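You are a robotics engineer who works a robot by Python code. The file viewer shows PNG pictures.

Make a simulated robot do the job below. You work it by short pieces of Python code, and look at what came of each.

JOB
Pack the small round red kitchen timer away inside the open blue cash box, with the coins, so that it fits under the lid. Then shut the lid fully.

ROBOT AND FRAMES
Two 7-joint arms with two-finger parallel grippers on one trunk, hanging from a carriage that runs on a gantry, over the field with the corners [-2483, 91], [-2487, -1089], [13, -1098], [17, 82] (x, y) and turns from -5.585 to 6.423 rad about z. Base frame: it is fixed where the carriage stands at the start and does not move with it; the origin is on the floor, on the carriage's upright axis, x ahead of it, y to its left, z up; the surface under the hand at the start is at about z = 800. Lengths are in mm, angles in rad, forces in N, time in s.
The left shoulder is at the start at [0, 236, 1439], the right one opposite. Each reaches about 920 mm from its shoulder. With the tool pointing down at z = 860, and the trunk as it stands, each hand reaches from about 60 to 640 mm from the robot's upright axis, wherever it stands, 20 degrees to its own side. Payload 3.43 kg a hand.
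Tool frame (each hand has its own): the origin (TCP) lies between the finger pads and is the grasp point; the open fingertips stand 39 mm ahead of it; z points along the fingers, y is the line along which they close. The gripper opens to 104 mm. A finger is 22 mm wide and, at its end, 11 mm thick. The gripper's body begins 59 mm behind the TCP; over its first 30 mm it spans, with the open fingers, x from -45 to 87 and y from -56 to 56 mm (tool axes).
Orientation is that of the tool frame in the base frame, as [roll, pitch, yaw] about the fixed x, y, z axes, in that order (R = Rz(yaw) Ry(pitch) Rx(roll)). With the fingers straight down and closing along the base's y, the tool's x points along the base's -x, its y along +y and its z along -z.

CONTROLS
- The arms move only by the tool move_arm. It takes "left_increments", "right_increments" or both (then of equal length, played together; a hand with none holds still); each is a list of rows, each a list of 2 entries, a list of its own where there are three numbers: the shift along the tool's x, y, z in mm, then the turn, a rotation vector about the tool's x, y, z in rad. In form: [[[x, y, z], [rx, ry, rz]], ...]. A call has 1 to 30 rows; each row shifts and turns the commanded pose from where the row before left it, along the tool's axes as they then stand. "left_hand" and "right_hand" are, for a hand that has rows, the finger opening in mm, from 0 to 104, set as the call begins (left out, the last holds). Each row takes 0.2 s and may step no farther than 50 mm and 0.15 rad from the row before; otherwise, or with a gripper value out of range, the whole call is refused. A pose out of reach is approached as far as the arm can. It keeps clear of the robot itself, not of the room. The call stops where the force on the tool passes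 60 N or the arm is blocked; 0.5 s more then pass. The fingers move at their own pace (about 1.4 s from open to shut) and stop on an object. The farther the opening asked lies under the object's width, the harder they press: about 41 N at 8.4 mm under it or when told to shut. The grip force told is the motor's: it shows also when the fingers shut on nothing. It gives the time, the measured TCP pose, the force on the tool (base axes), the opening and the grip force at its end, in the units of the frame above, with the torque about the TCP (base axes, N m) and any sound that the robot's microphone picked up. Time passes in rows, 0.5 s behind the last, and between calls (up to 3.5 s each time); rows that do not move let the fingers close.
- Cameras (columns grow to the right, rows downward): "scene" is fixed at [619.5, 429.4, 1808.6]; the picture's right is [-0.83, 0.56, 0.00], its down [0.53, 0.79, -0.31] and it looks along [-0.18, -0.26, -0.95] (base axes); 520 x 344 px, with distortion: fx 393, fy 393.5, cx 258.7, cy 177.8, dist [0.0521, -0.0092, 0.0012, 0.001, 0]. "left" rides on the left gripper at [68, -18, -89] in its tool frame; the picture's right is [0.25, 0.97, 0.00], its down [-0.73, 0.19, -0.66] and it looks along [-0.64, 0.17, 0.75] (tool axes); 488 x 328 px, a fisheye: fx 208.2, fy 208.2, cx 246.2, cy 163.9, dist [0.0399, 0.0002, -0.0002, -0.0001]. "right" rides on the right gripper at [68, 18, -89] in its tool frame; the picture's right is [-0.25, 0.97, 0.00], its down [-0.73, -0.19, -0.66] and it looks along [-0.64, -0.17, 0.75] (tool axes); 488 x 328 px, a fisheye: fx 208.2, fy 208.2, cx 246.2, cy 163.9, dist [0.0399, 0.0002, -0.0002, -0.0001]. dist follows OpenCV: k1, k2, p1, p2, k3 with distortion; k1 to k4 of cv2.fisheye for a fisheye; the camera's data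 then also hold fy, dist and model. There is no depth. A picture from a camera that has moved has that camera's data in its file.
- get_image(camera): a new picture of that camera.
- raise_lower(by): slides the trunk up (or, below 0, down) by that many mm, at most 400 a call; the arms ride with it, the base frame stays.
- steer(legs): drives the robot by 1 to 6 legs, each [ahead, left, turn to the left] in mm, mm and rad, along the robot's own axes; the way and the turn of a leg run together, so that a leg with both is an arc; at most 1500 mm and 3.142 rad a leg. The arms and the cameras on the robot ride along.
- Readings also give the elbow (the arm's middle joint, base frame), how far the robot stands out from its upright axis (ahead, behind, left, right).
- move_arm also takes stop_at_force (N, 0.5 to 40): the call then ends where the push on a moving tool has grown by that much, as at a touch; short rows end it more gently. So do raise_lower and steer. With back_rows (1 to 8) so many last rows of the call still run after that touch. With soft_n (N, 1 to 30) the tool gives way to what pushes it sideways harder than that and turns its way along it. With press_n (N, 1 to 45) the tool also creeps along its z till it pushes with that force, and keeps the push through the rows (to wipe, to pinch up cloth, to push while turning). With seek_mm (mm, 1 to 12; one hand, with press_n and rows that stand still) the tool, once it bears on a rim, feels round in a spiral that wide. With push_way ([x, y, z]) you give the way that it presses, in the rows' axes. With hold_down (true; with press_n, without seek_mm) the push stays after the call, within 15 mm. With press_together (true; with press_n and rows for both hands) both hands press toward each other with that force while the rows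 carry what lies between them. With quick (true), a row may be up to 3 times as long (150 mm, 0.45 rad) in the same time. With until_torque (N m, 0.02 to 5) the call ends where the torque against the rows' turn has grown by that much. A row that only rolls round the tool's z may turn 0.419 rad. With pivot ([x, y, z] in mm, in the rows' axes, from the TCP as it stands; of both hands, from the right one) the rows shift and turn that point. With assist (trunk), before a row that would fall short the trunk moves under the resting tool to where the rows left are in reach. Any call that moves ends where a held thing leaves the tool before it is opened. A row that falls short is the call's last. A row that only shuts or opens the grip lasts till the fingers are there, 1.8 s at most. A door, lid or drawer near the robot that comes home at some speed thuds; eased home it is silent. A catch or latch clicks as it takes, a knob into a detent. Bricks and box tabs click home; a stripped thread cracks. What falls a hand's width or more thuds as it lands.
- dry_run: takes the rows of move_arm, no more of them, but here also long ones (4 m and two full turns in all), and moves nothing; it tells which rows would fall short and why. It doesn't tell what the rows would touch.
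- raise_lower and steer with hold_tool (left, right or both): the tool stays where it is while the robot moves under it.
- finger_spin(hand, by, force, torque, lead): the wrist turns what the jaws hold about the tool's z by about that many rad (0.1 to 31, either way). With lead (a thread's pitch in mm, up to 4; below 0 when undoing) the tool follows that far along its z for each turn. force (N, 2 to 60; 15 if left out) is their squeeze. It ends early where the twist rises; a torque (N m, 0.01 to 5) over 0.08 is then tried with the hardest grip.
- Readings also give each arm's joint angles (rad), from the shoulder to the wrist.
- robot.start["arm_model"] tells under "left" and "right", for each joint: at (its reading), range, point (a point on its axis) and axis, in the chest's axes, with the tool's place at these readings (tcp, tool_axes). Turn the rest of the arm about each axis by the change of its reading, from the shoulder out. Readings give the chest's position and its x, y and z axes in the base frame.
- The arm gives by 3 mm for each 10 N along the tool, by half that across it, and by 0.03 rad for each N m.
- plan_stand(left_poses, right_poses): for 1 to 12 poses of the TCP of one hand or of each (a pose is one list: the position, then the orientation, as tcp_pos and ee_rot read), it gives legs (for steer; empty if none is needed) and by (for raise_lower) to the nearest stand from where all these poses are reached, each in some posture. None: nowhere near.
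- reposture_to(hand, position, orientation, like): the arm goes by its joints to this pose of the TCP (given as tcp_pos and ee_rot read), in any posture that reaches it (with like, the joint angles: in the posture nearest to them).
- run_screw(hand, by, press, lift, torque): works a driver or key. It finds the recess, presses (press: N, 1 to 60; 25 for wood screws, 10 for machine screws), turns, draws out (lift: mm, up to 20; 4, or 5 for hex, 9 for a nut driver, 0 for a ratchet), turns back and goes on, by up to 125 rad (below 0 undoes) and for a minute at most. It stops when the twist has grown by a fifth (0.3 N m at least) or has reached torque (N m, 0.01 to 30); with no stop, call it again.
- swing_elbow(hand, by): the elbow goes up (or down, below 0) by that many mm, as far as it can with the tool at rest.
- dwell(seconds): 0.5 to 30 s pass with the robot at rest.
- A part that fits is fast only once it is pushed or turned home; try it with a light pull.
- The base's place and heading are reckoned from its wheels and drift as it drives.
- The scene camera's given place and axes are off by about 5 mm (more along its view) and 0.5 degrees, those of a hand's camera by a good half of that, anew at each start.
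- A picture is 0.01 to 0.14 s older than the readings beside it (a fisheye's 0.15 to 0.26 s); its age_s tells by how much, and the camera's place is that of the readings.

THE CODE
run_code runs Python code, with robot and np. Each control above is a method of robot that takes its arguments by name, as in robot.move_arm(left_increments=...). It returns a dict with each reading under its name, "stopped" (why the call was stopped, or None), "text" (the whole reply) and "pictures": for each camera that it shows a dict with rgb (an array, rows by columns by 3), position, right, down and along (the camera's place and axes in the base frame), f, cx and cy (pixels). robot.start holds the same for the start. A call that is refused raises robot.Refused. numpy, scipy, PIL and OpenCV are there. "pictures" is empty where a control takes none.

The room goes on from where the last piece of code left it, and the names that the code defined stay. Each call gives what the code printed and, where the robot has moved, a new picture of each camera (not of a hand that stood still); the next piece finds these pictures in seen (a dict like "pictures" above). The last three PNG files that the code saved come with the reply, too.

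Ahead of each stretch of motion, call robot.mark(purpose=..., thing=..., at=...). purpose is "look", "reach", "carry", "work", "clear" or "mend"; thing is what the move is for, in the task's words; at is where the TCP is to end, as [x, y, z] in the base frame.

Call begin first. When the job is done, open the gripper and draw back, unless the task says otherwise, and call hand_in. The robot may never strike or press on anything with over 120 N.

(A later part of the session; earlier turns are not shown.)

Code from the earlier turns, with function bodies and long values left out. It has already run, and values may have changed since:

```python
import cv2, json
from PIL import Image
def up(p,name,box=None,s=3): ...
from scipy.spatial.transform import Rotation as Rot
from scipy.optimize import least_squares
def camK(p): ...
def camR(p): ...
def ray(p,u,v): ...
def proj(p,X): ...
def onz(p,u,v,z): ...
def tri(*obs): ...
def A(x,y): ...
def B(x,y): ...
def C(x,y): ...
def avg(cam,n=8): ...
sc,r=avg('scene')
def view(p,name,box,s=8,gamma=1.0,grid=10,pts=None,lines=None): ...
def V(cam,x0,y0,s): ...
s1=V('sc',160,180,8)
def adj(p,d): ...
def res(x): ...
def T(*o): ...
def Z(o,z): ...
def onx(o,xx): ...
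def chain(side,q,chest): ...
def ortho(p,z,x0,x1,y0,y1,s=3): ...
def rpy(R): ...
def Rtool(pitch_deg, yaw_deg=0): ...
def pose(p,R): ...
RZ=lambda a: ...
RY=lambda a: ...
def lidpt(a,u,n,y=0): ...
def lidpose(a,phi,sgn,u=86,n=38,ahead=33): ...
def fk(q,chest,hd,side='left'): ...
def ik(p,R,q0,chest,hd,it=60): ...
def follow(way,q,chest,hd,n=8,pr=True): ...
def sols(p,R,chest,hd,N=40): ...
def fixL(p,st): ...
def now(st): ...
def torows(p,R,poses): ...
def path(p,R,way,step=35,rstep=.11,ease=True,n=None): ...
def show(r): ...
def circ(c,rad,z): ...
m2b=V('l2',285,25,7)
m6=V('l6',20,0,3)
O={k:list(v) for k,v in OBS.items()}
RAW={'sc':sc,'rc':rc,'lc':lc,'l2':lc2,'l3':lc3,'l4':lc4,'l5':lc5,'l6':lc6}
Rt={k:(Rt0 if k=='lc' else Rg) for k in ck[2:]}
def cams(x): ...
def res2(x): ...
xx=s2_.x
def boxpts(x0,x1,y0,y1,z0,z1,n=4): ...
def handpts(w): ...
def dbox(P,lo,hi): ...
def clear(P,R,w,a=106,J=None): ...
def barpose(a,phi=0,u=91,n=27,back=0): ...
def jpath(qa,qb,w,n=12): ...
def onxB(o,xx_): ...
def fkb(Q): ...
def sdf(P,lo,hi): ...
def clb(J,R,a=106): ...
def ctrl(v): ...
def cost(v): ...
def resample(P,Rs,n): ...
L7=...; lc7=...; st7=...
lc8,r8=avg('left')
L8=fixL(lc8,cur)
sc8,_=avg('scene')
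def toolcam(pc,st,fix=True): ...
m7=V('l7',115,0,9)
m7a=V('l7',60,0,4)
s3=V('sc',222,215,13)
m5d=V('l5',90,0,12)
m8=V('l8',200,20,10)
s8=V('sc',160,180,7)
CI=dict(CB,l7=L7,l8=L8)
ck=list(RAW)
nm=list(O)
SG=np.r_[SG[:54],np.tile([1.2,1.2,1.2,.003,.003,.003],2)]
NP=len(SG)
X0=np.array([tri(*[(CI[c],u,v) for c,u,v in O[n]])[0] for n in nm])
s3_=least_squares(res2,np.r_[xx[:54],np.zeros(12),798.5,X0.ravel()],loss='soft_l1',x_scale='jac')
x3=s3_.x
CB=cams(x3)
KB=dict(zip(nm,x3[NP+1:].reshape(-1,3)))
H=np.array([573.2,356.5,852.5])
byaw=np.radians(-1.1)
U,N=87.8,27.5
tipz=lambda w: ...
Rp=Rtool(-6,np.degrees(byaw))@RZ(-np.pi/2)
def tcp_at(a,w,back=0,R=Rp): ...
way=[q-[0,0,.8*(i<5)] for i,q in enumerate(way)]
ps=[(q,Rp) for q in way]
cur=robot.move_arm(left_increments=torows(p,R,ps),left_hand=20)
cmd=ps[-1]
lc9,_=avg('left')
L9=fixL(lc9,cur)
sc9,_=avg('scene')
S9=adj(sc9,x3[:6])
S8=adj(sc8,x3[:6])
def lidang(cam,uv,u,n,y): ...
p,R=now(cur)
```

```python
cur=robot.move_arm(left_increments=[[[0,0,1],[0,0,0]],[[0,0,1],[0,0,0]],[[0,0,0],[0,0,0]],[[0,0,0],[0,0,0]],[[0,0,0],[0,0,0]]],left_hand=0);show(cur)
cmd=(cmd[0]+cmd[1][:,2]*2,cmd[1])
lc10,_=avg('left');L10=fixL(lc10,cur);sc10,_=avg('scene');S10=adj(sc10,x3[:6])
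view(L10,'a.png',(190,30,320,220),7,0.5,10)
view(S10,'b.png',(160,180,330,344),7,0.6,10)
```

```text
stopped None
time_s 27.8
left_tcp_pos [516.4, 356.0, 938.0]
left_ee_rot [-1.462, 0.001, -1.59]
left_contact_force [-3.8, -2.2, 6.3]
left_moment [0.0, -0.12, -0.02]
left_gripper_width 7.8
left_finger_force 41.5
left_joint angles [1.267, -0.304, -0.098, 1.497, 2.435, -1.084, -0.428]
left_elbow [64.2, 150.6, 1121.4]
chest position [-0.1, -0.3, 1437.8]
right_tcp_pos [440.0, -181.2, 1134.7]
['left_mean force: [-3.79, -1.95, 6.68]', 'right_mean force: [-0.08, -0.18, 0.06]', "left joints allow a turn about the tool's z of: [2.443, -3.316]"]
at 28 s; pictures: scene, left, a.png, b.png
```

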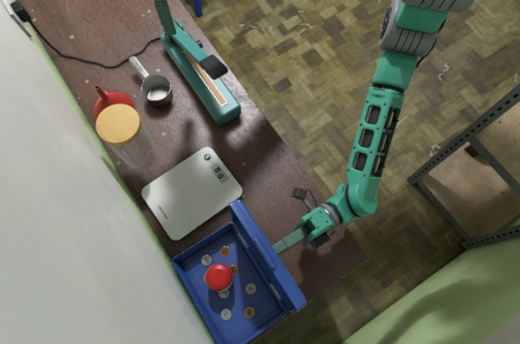

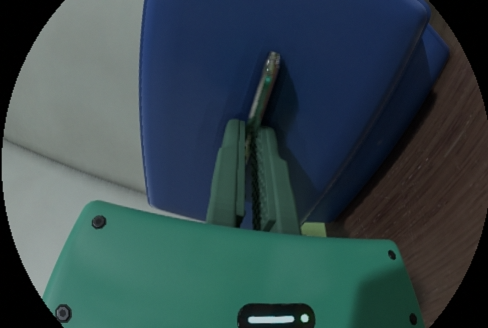

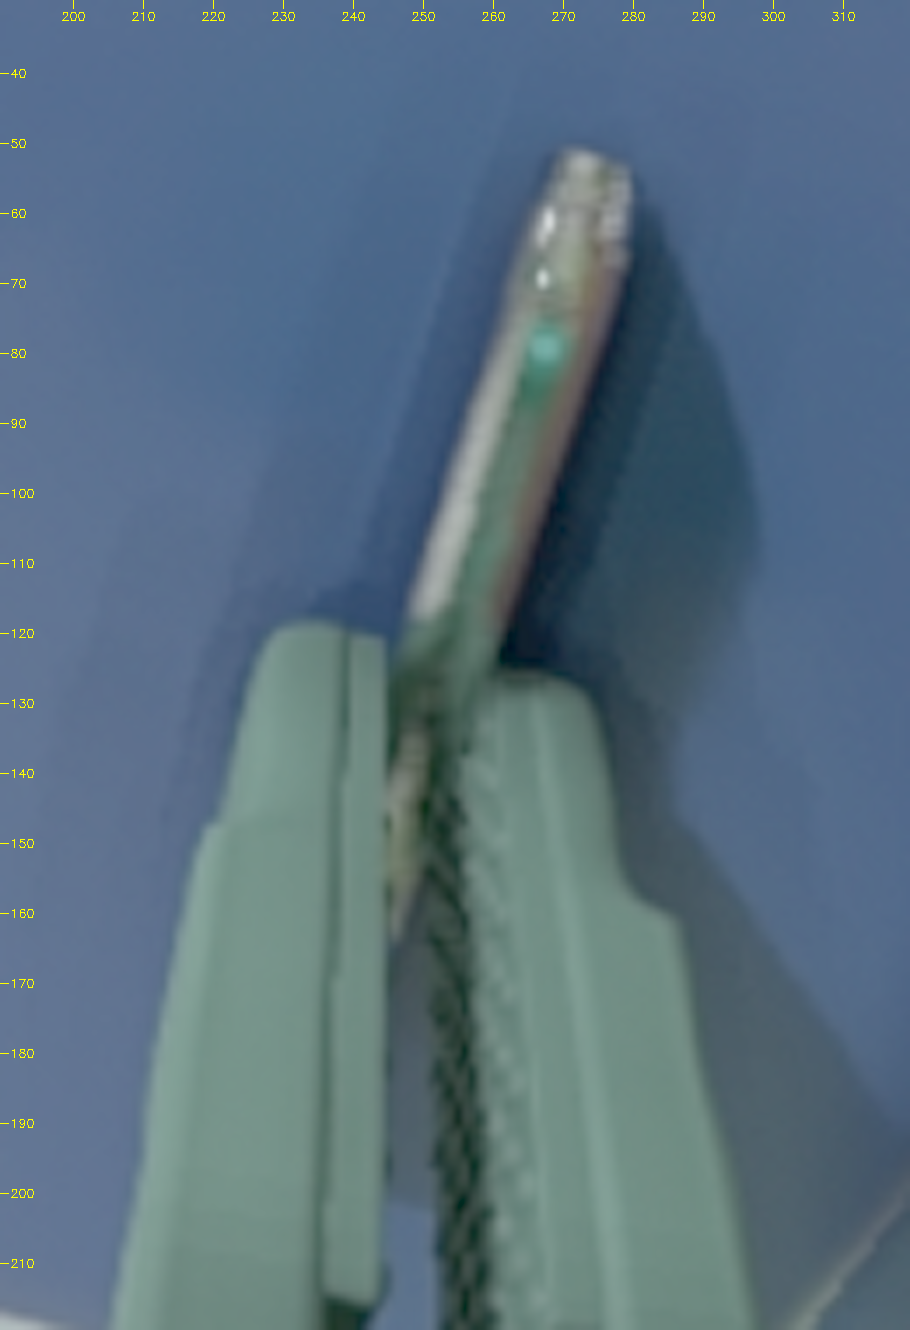

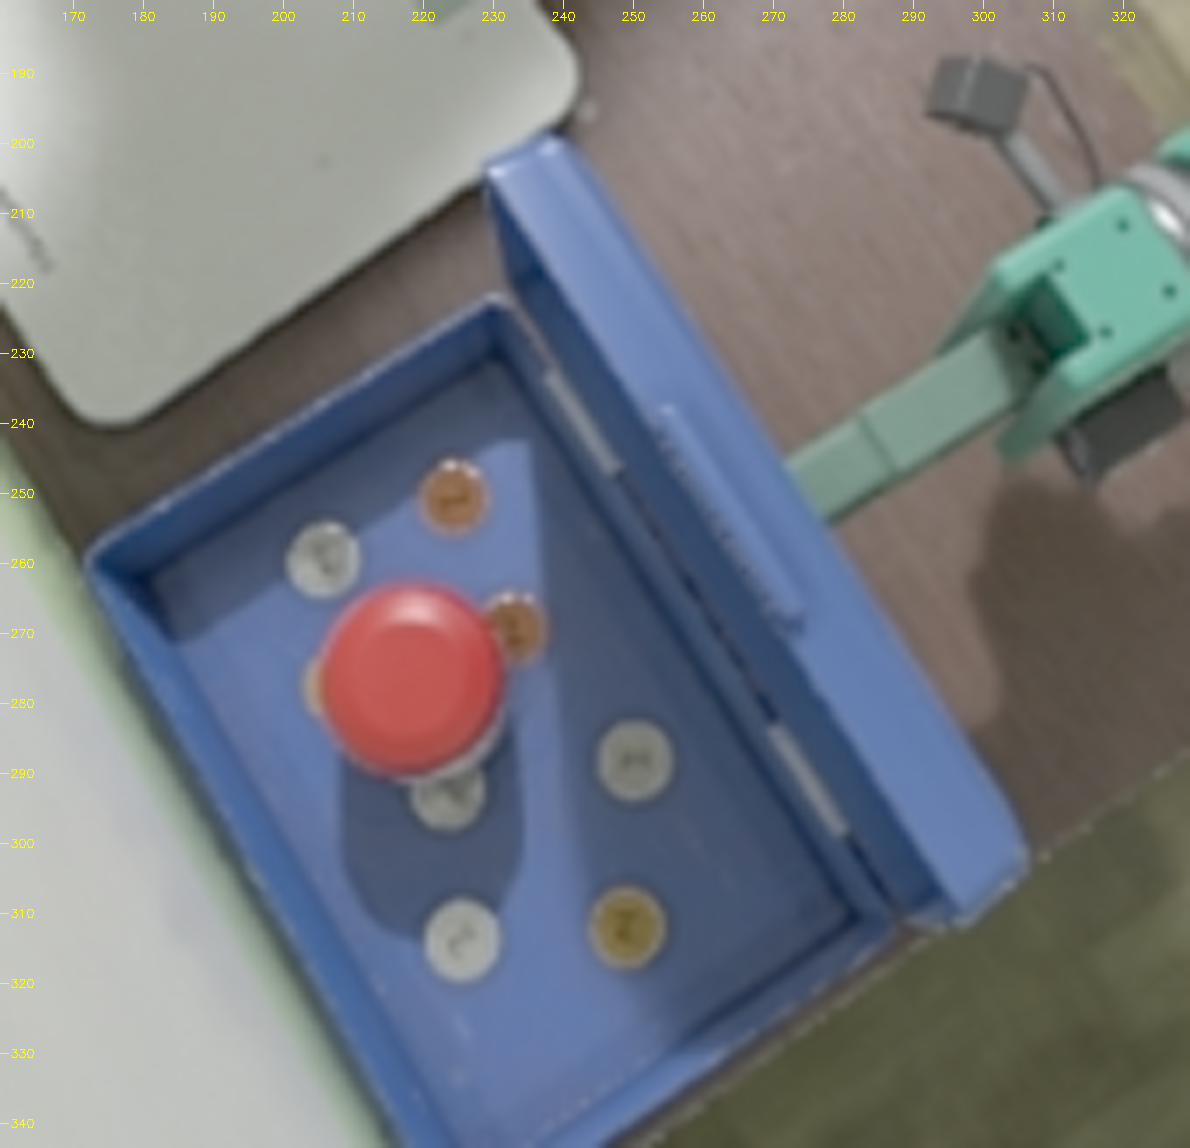

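```python
ax=RZ(byaw)@[0,1,0];A0=91.8
pm,Rm=now(cur);base=(pm+[0,0,-1.0],cmd[1])
def arcpose(a,off=np.zeros(3)):
    Ra=Rot.from_rotvec(ax*np.radians(A0-a)).as_matrix();return H+Ra@(base[0]-H)+off,Ra@base[1]
print(arcpose(0)[0].round(1),arcpose(0)[1][:,2].round(3))
angs=[89.5,85,79,73,67,61,55,49,43.5,39,36,35]
ps=[arcpose(a) for a in angs];rows=torows(*cmd,ps)
print(robot.dry_run(left_increments=rows+torows(*ps[-1],[arcpose(a) for a in (25,15,5,-2)]))['text'])
robot.mark(purpose="work",thing="shut the lid of the blue cash box",at=arcpose(0)[0].round(1).tolist())
cur=robot.move_arm(left_increments=rows);cmd=ps[-1];show(cur);print(cmd[0].round(1),rpy(cmd[1]).round(3))
```

```text
[659.4 353.3 906.6] [ 0.073 -0.001 -0.997]
every row is in reach
stopped None
time_s 30.7
left_tcp_pos [611.1, 351.4, 945.8]
left_ee_rot [-2.47, -0.002, -1.579]
left_contact_force [-0.9, 1.6, -7.0]
left_moment [-0.07, 0.11, 0.2]
left_gripper_width 7.8
left_finger_force 41.1
left_joint angles [0.949, -0.244, 0.302, 1.599, 0.635, -1.23, 1.431]
left_elbow [127.3, 205.2, 1115.5]
chest position [0.1, 0.0, 1433.1]
right_tcp_pos [439.2, -181.9, 1134.3]
["left joints allow a turn about the tool's z of: [4.363, -1.571]"]
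[612.8 354.1 946.3] [-2.457  0.    -1.59 ]
at 31 s; pictures: scene, left
```

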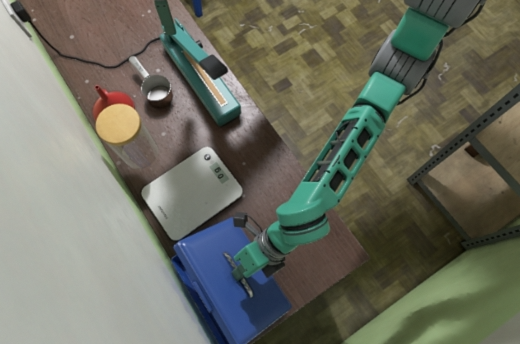

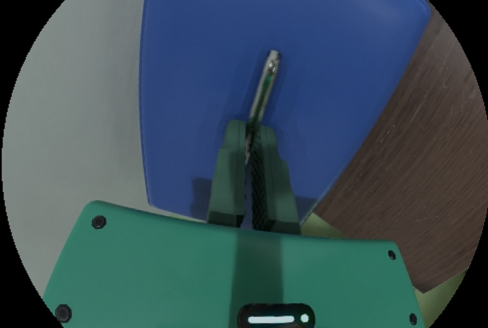

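```python
sc11,_=avg('scene',4);S11=adj(sc11,x3[:6])
view(S11,'a.png',(160,180,330,344),7,0.6,10,pts=[onz(S10,*s8(88,555)[1:],850)]+[lidpt(35,169,0,y) for y in (-122,122)])
off=np.array([-1.2,-1.5,-.6])
angs=[33,28.5,23,17.5,12.5,8.5,6,5]
ps=[arcpose(a,off) for a in angs]
cur=robot.move_arm(left_increments=torows(*cmd,ps));cmd=ps[-1];show(cur);print(cmd[0].round(1),rpy(cmd[1]).round(3))
sc12,_=avg('scene',4);S12=adj(sc12,x3[:6])
view(S12,'b.png',(160,180,330,344),7,0.6,10,pts=[onz(S10,*s8(88,555)[1:],850)]+[lidpt(5,169,0,y) for y in (-122,122)])
```

```text
stopped None
time_s 32.7
left_tcp_pos [651.3, 350.2, 911.1]
left_ee_rot [-2.989, 0.002, -1.587]
left_contact_force [-1.5, 2.4, -3.7]
left_moment [0.03, 0.15, 0.02]
left_gripper_width 7.8
left_finger_force 41.0
left_joint angles [0.836, 0.19, 0.307, 1.103, 0.586, -1.749, 1.801]
left_elbow [257.7, 240.3, 1150.8]
chest position [0.2, 0.0, 1433.2]
right_tcp_pos [439.3, -182.0, 1134.4]
["left joints allow a turn about the tool's z of: [4.712, -1.222]"]
[653.2 351.9 913.3] [-2.981  0.    -1.59 ]
at 33 s; pictures: scene, left, a.png, b.png
```

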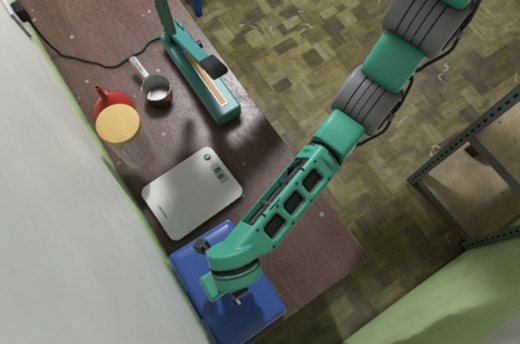

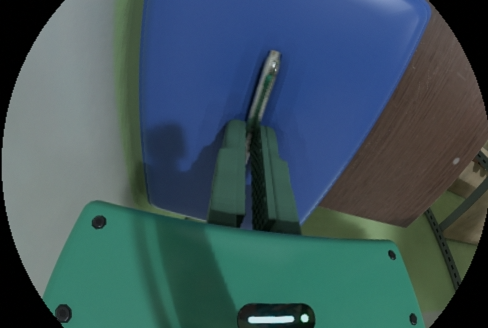

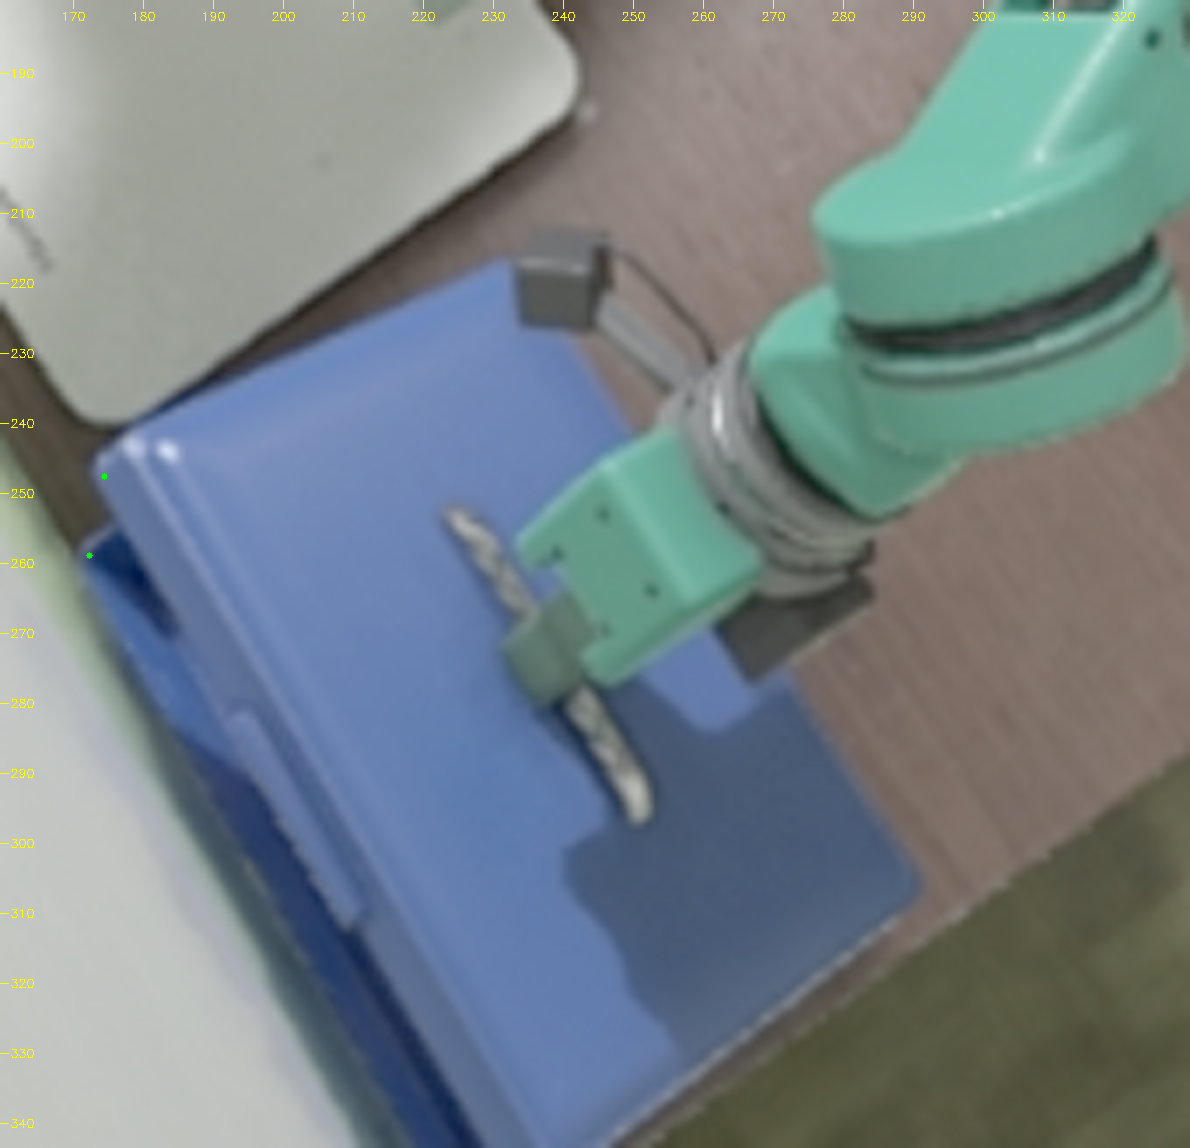

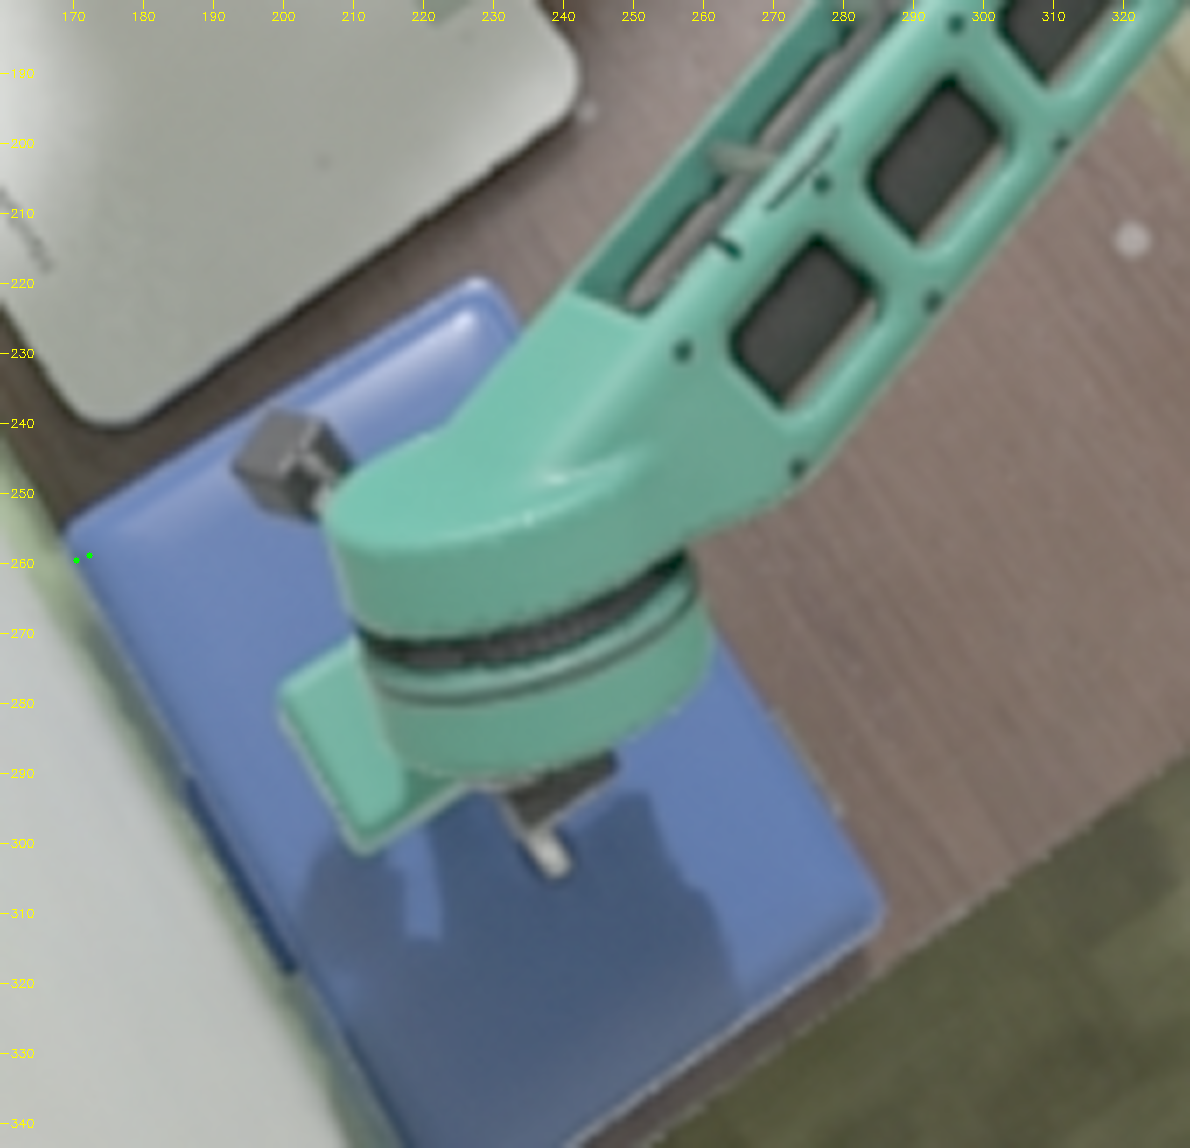

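```python
ps=[arcpose(a,off+[-.7,0,0]) for a in np.arange(4,-5.1,-1)]
cur=robot.move_arm(left_increments=torows(*cmd,ps),stop_at_force=11);show(cur)
```

```text
stopped stopped in row 8 (left hand): the force on the tool changed by as much as was asked; the commanded pose now lies on the row's line, as far along as the tool got
time_s 34.9
left_tcp_pos [657.6, 351.4, 905.8]
left_ee_rot [-3.105, 0.004, -1.585]
left_contact_force [-0.6, 2.8, -4.2]
left_moment [0.02, 0.16, -0.02]
left_gripper_width 7.8
left_finger_force 40.9
left_joint angles [0.819, 0.312, 0.279, 0.956, 0.585, -1.829, 1.857]
left_elbow [287.7, 247.5, 1165.8]
chest position [0.5, 0.1, 1433.1]
right_tcp_pos [440.5, -181.4, 1134.9]
["left joints allow a turn about the tool's z of: [4.887, -1.047]", 'heard: click', "stopped in row 8 (left hand): the force on the tool changed by as much as was asked; the commanded pose now lies on the row's line, as far along as the tool got"]
at 35 s; pictures: scene, left
```

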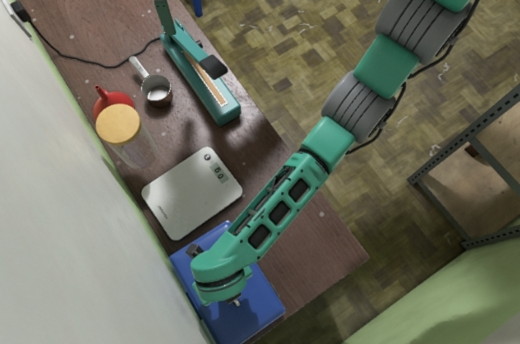

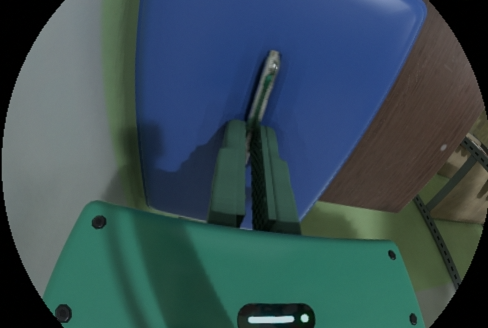

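```python
pend=np.array([540,170,1000.])
robot.mark(purpose="clear",thing="lid of the blue cash box",at=pend.tolist())
cur=robot.move_arm(left_increments=[[[0,0,0],[0,0,0]]],left_hand=24);show(cur)
p,R=now(cur)
Re=Rtool(78,0)@RZ(-np.pi/2)
ps=path(p,R,[(p-R[:,2]*35,R),([615,300,985],R),(pend,Re)],step=36)
rows=torows(p,R,ps);print(np.array([q for q,_ in ps]).round())
print(robot.dry_run(left_increments=rows)['text'])
```

```text
stopped None
time_s 36.0
left_tcp_pos [657.9, 350.5, 908.0]
left_ee_rot [-3.103, 0.003, -1.586]
left_contact_force [0.7, 0.2, 1.7]
left_moment [0.03, 0.01, 0.03]
left_gripper_width 23.3
left_finger_force 0.1
left_joint angles [0.819, 0.316, 0.279, 0.956, 0.585, -1.831, 1.857]
left_elbow [286.1, 247.9, 1167.0]
chest position [1.0, -0.0, 1433.6]
right_tcp_pos [440.9, -181.6, 1135.0]
['left_mean force: [0.64, -0.06, 0.2]', 'right_mean force: [-0.4, 0.06, -0.02]', "left joints allow a turn about the tool's z of: [4.887, -1.047]"]
[[ 658.  350.  924.]
 [ 656.  350.  948.]
 [ 641.  333.  969.]
 [ 619.  306.  983.]
 [ 603.  282.  989.]
 [ 587.  257.  994.]
 [ 571.  230.  997.]
 [ 555.  201.  999.]
 [ 545.  179. 1000.]
 [ 540.  170. 1000.]]
every row is in reach
at 36 s; pictures: scene, left
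```

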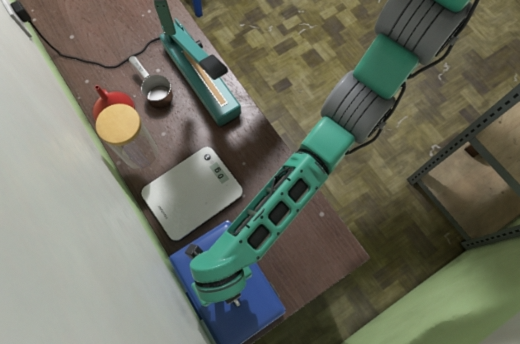

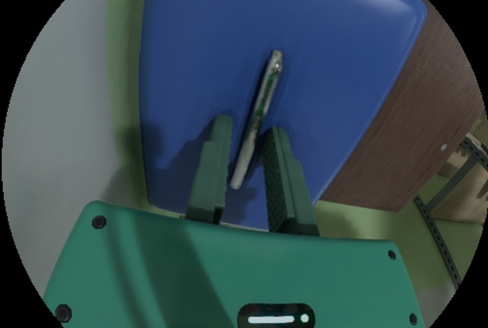

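```python
cur=robot.move_arm(left_increments=rows,left_hand=104);cmd=ps[-1];show(cur)
lc13,_=avg('left');L13=fixL(lc13,cur);sc13,_=avg('scene');S13=adj(sc13,x3[:6])
view(L13,'a.png',(0,0,488,260),3,0.5,20)
view(S13,'b.png',(120,130,330,344),6,0.6,10)
print(proj(L13,[lidpt(0,169,0,-124),lidpt(0,0,0,-124)]))
```

```text
stopped None
time_s 38.5
left_tcp_pos [539.6, 169.3, 1002.1]
left_ee_rot [-2.933, -0.002, -1.575]
left_contact_force [0.5, -0.5, -0.8]
left_moment [-0.03, 0.01, 0.0]
left_gripper_width 103.9
left_finger_force 0.1
left_joint angles [0.459, -0.428, 0.637, 1.658, 0.67, -2.042, 2.337]
left_elbow [127.8, 203.3, 1138.1]
chest position [0.8, -0.0, 1433.6]
right_tcp_pos [440.8, -181.5, 1135.0]
["left joints allow a turn about the tool's z of: [5.411, -0.698]"]
[[128.69759213  87.45934998]
 [234.00797694 120.2674371 ]]
at 39 s; pictures: scene, left, a.png, b.png
```

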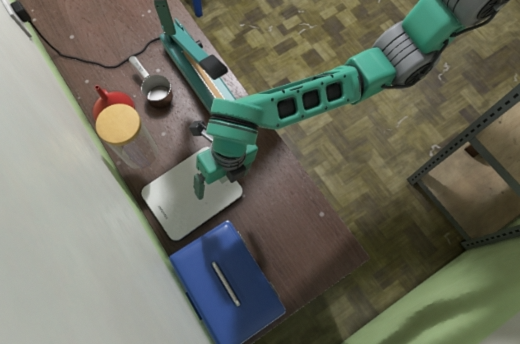

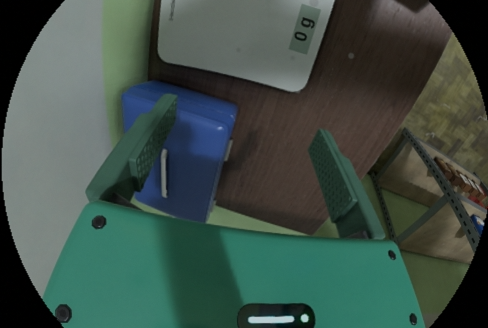

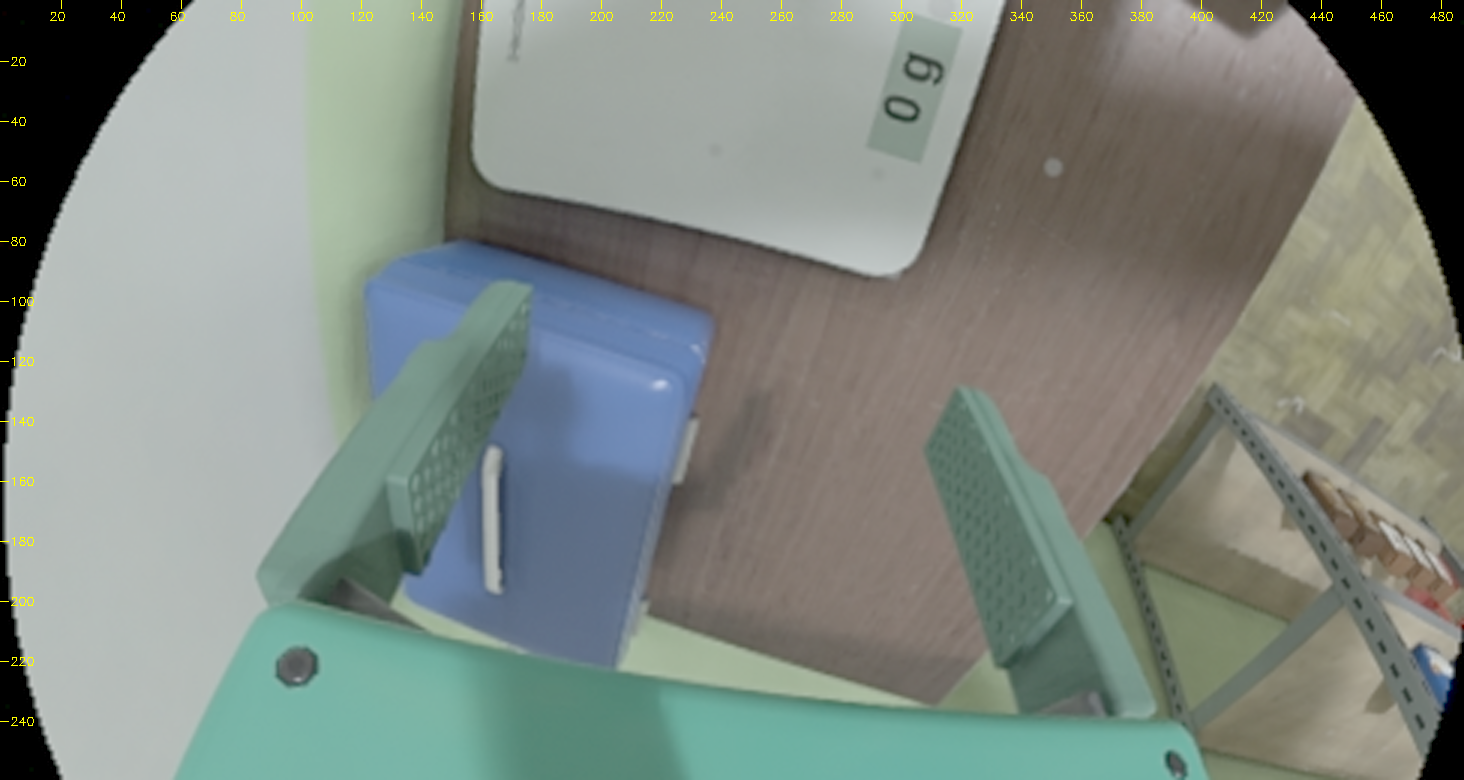

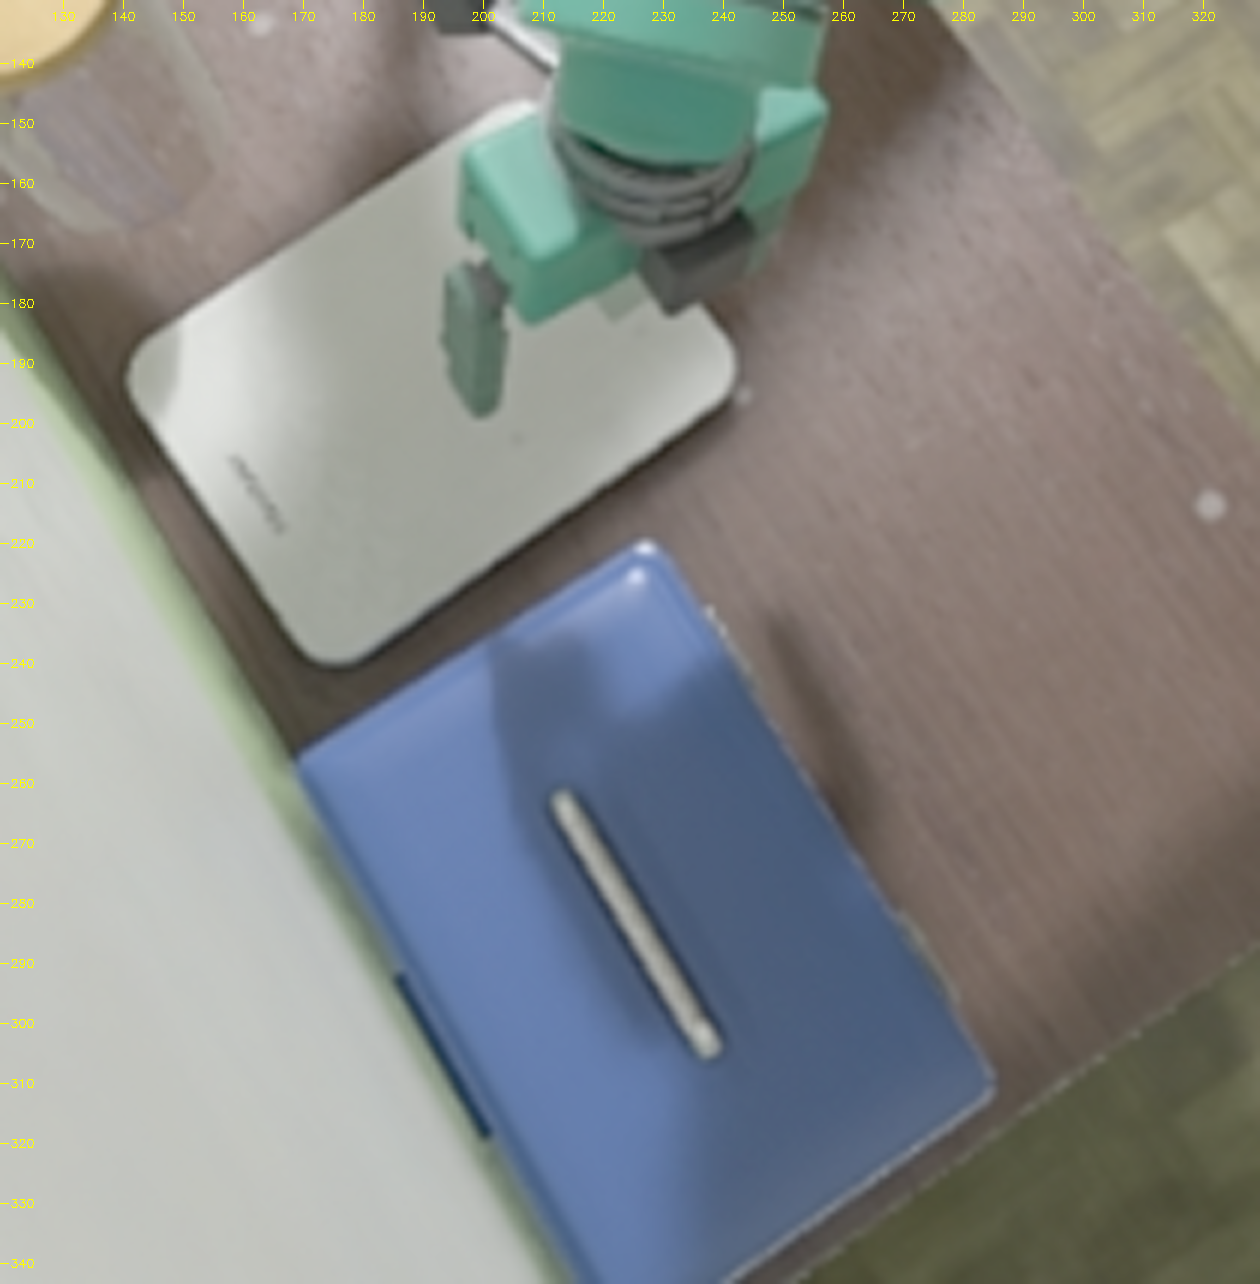

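```python
view(L13,'a.png',(112,70,247,140),11,0.6,10)
yy=-125
for nme,(u,v) in dict(top_front=(124.5,92.5),top_rear=(226,123.5)).items():
    o,d=ray(L13,u,v);n_=RZ(byaw)@[0,1,0];t=((H+n_*yy-o)@n_)/(d@n_);print(nme,(o+d*t).round(1))
# side face, straightened: u along the box, height above the hinge
us=np.arange(-15,185,1/6);zs=np.arange(35,-60,-1/6)
G=np.array([[H+RZ(byaw)@[u,yy,z] for u in us[::6]] for z in zs[::6]])
uv=proj(L13,G.reshape(-1,3)).reshape(*G.shape[:2],2).astype(np.float32);uv=cv2.resize(uv,None,fx=6,fy=6,interpolation=cv2.INTER_LINEAR)
im=cv2.remap(lc13['f64'].astype(np.float32),uv[...,0],uv[...,1],cv2.INTER_CUBIC)
im=(np.clip(im/140,0,1)**.8*255).astype(np.uint8)
for z in (30,20,10,0,-10,-20,-50): cv2.putText(im,str(z),(0,int((35-z)*6)+4),0,.5,(255,255,0),1);cv2.line(im,(30,int((35-z)*6)),(45,int((35-z)*6)),(255,255,0),1);cv2.line(im,(1180,int((35-z)*6)),(1199,int((35-z)*6)),(255,255,0),1)
Image.fromarray(im).save('b.png')
Image.fromarray(cv2.resize(np.hstack([sc['rgb'],sc13['rgb']]),None,fx=1.5,fy=1.5,interpolation=cv2.INTER_CUBIC)).save('c.png')
```

```text
top_front [732.2 228.4 871.5]
top_rear [577.5 231.4 868.8]
at 39 s; pictures: a.png, b.png, c.png
```

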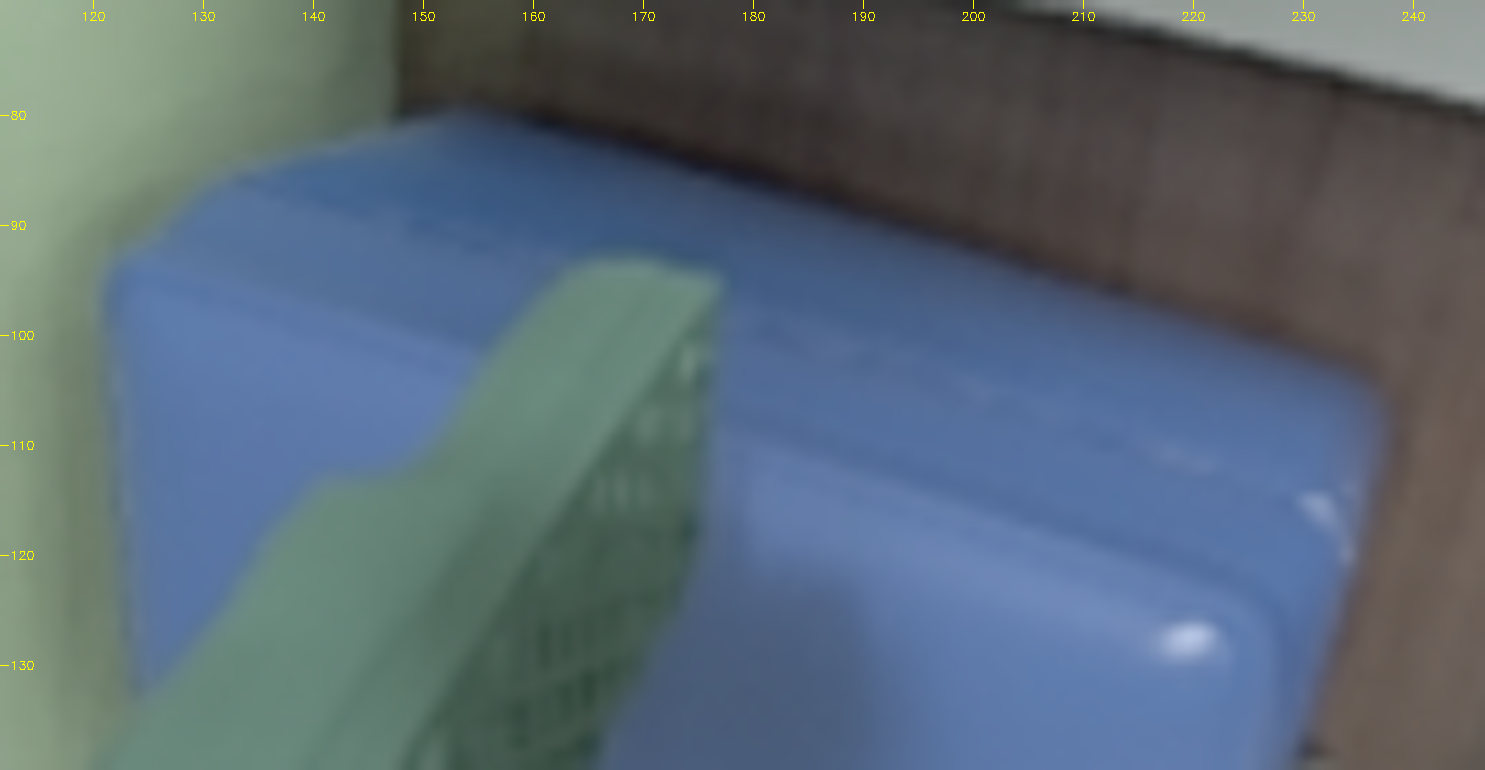

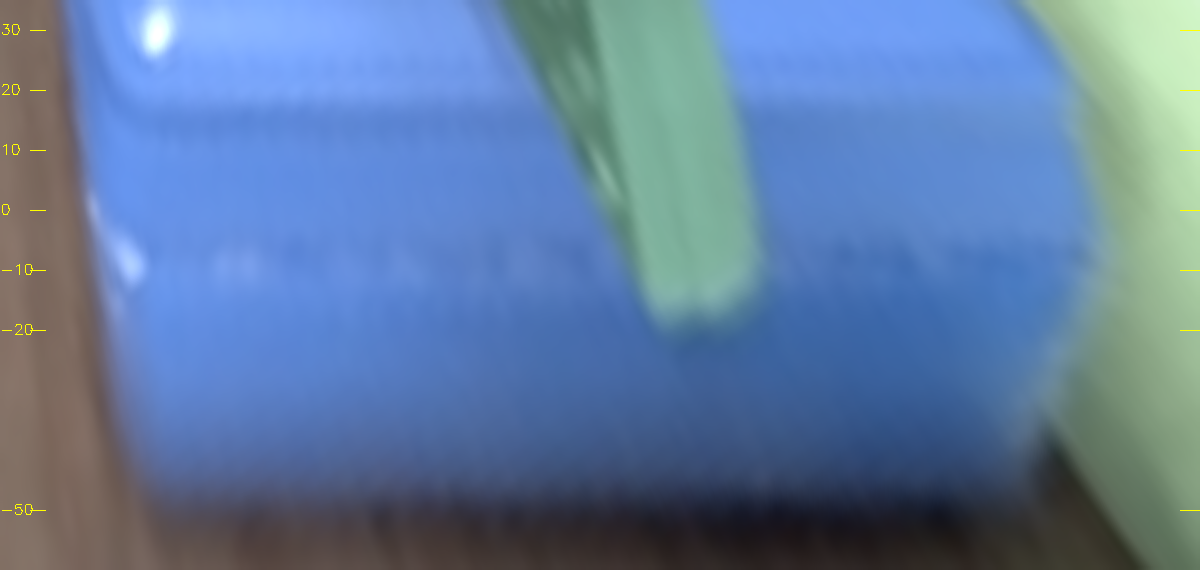

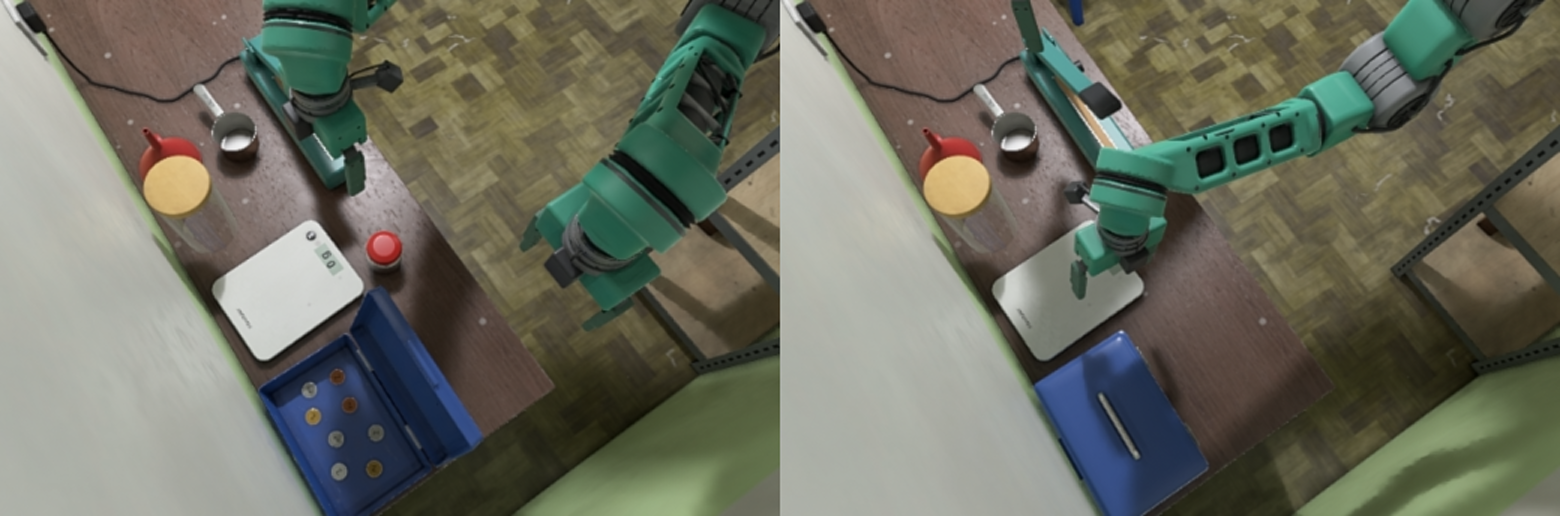

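Request:
hand_in()

```text
Handed in.
```

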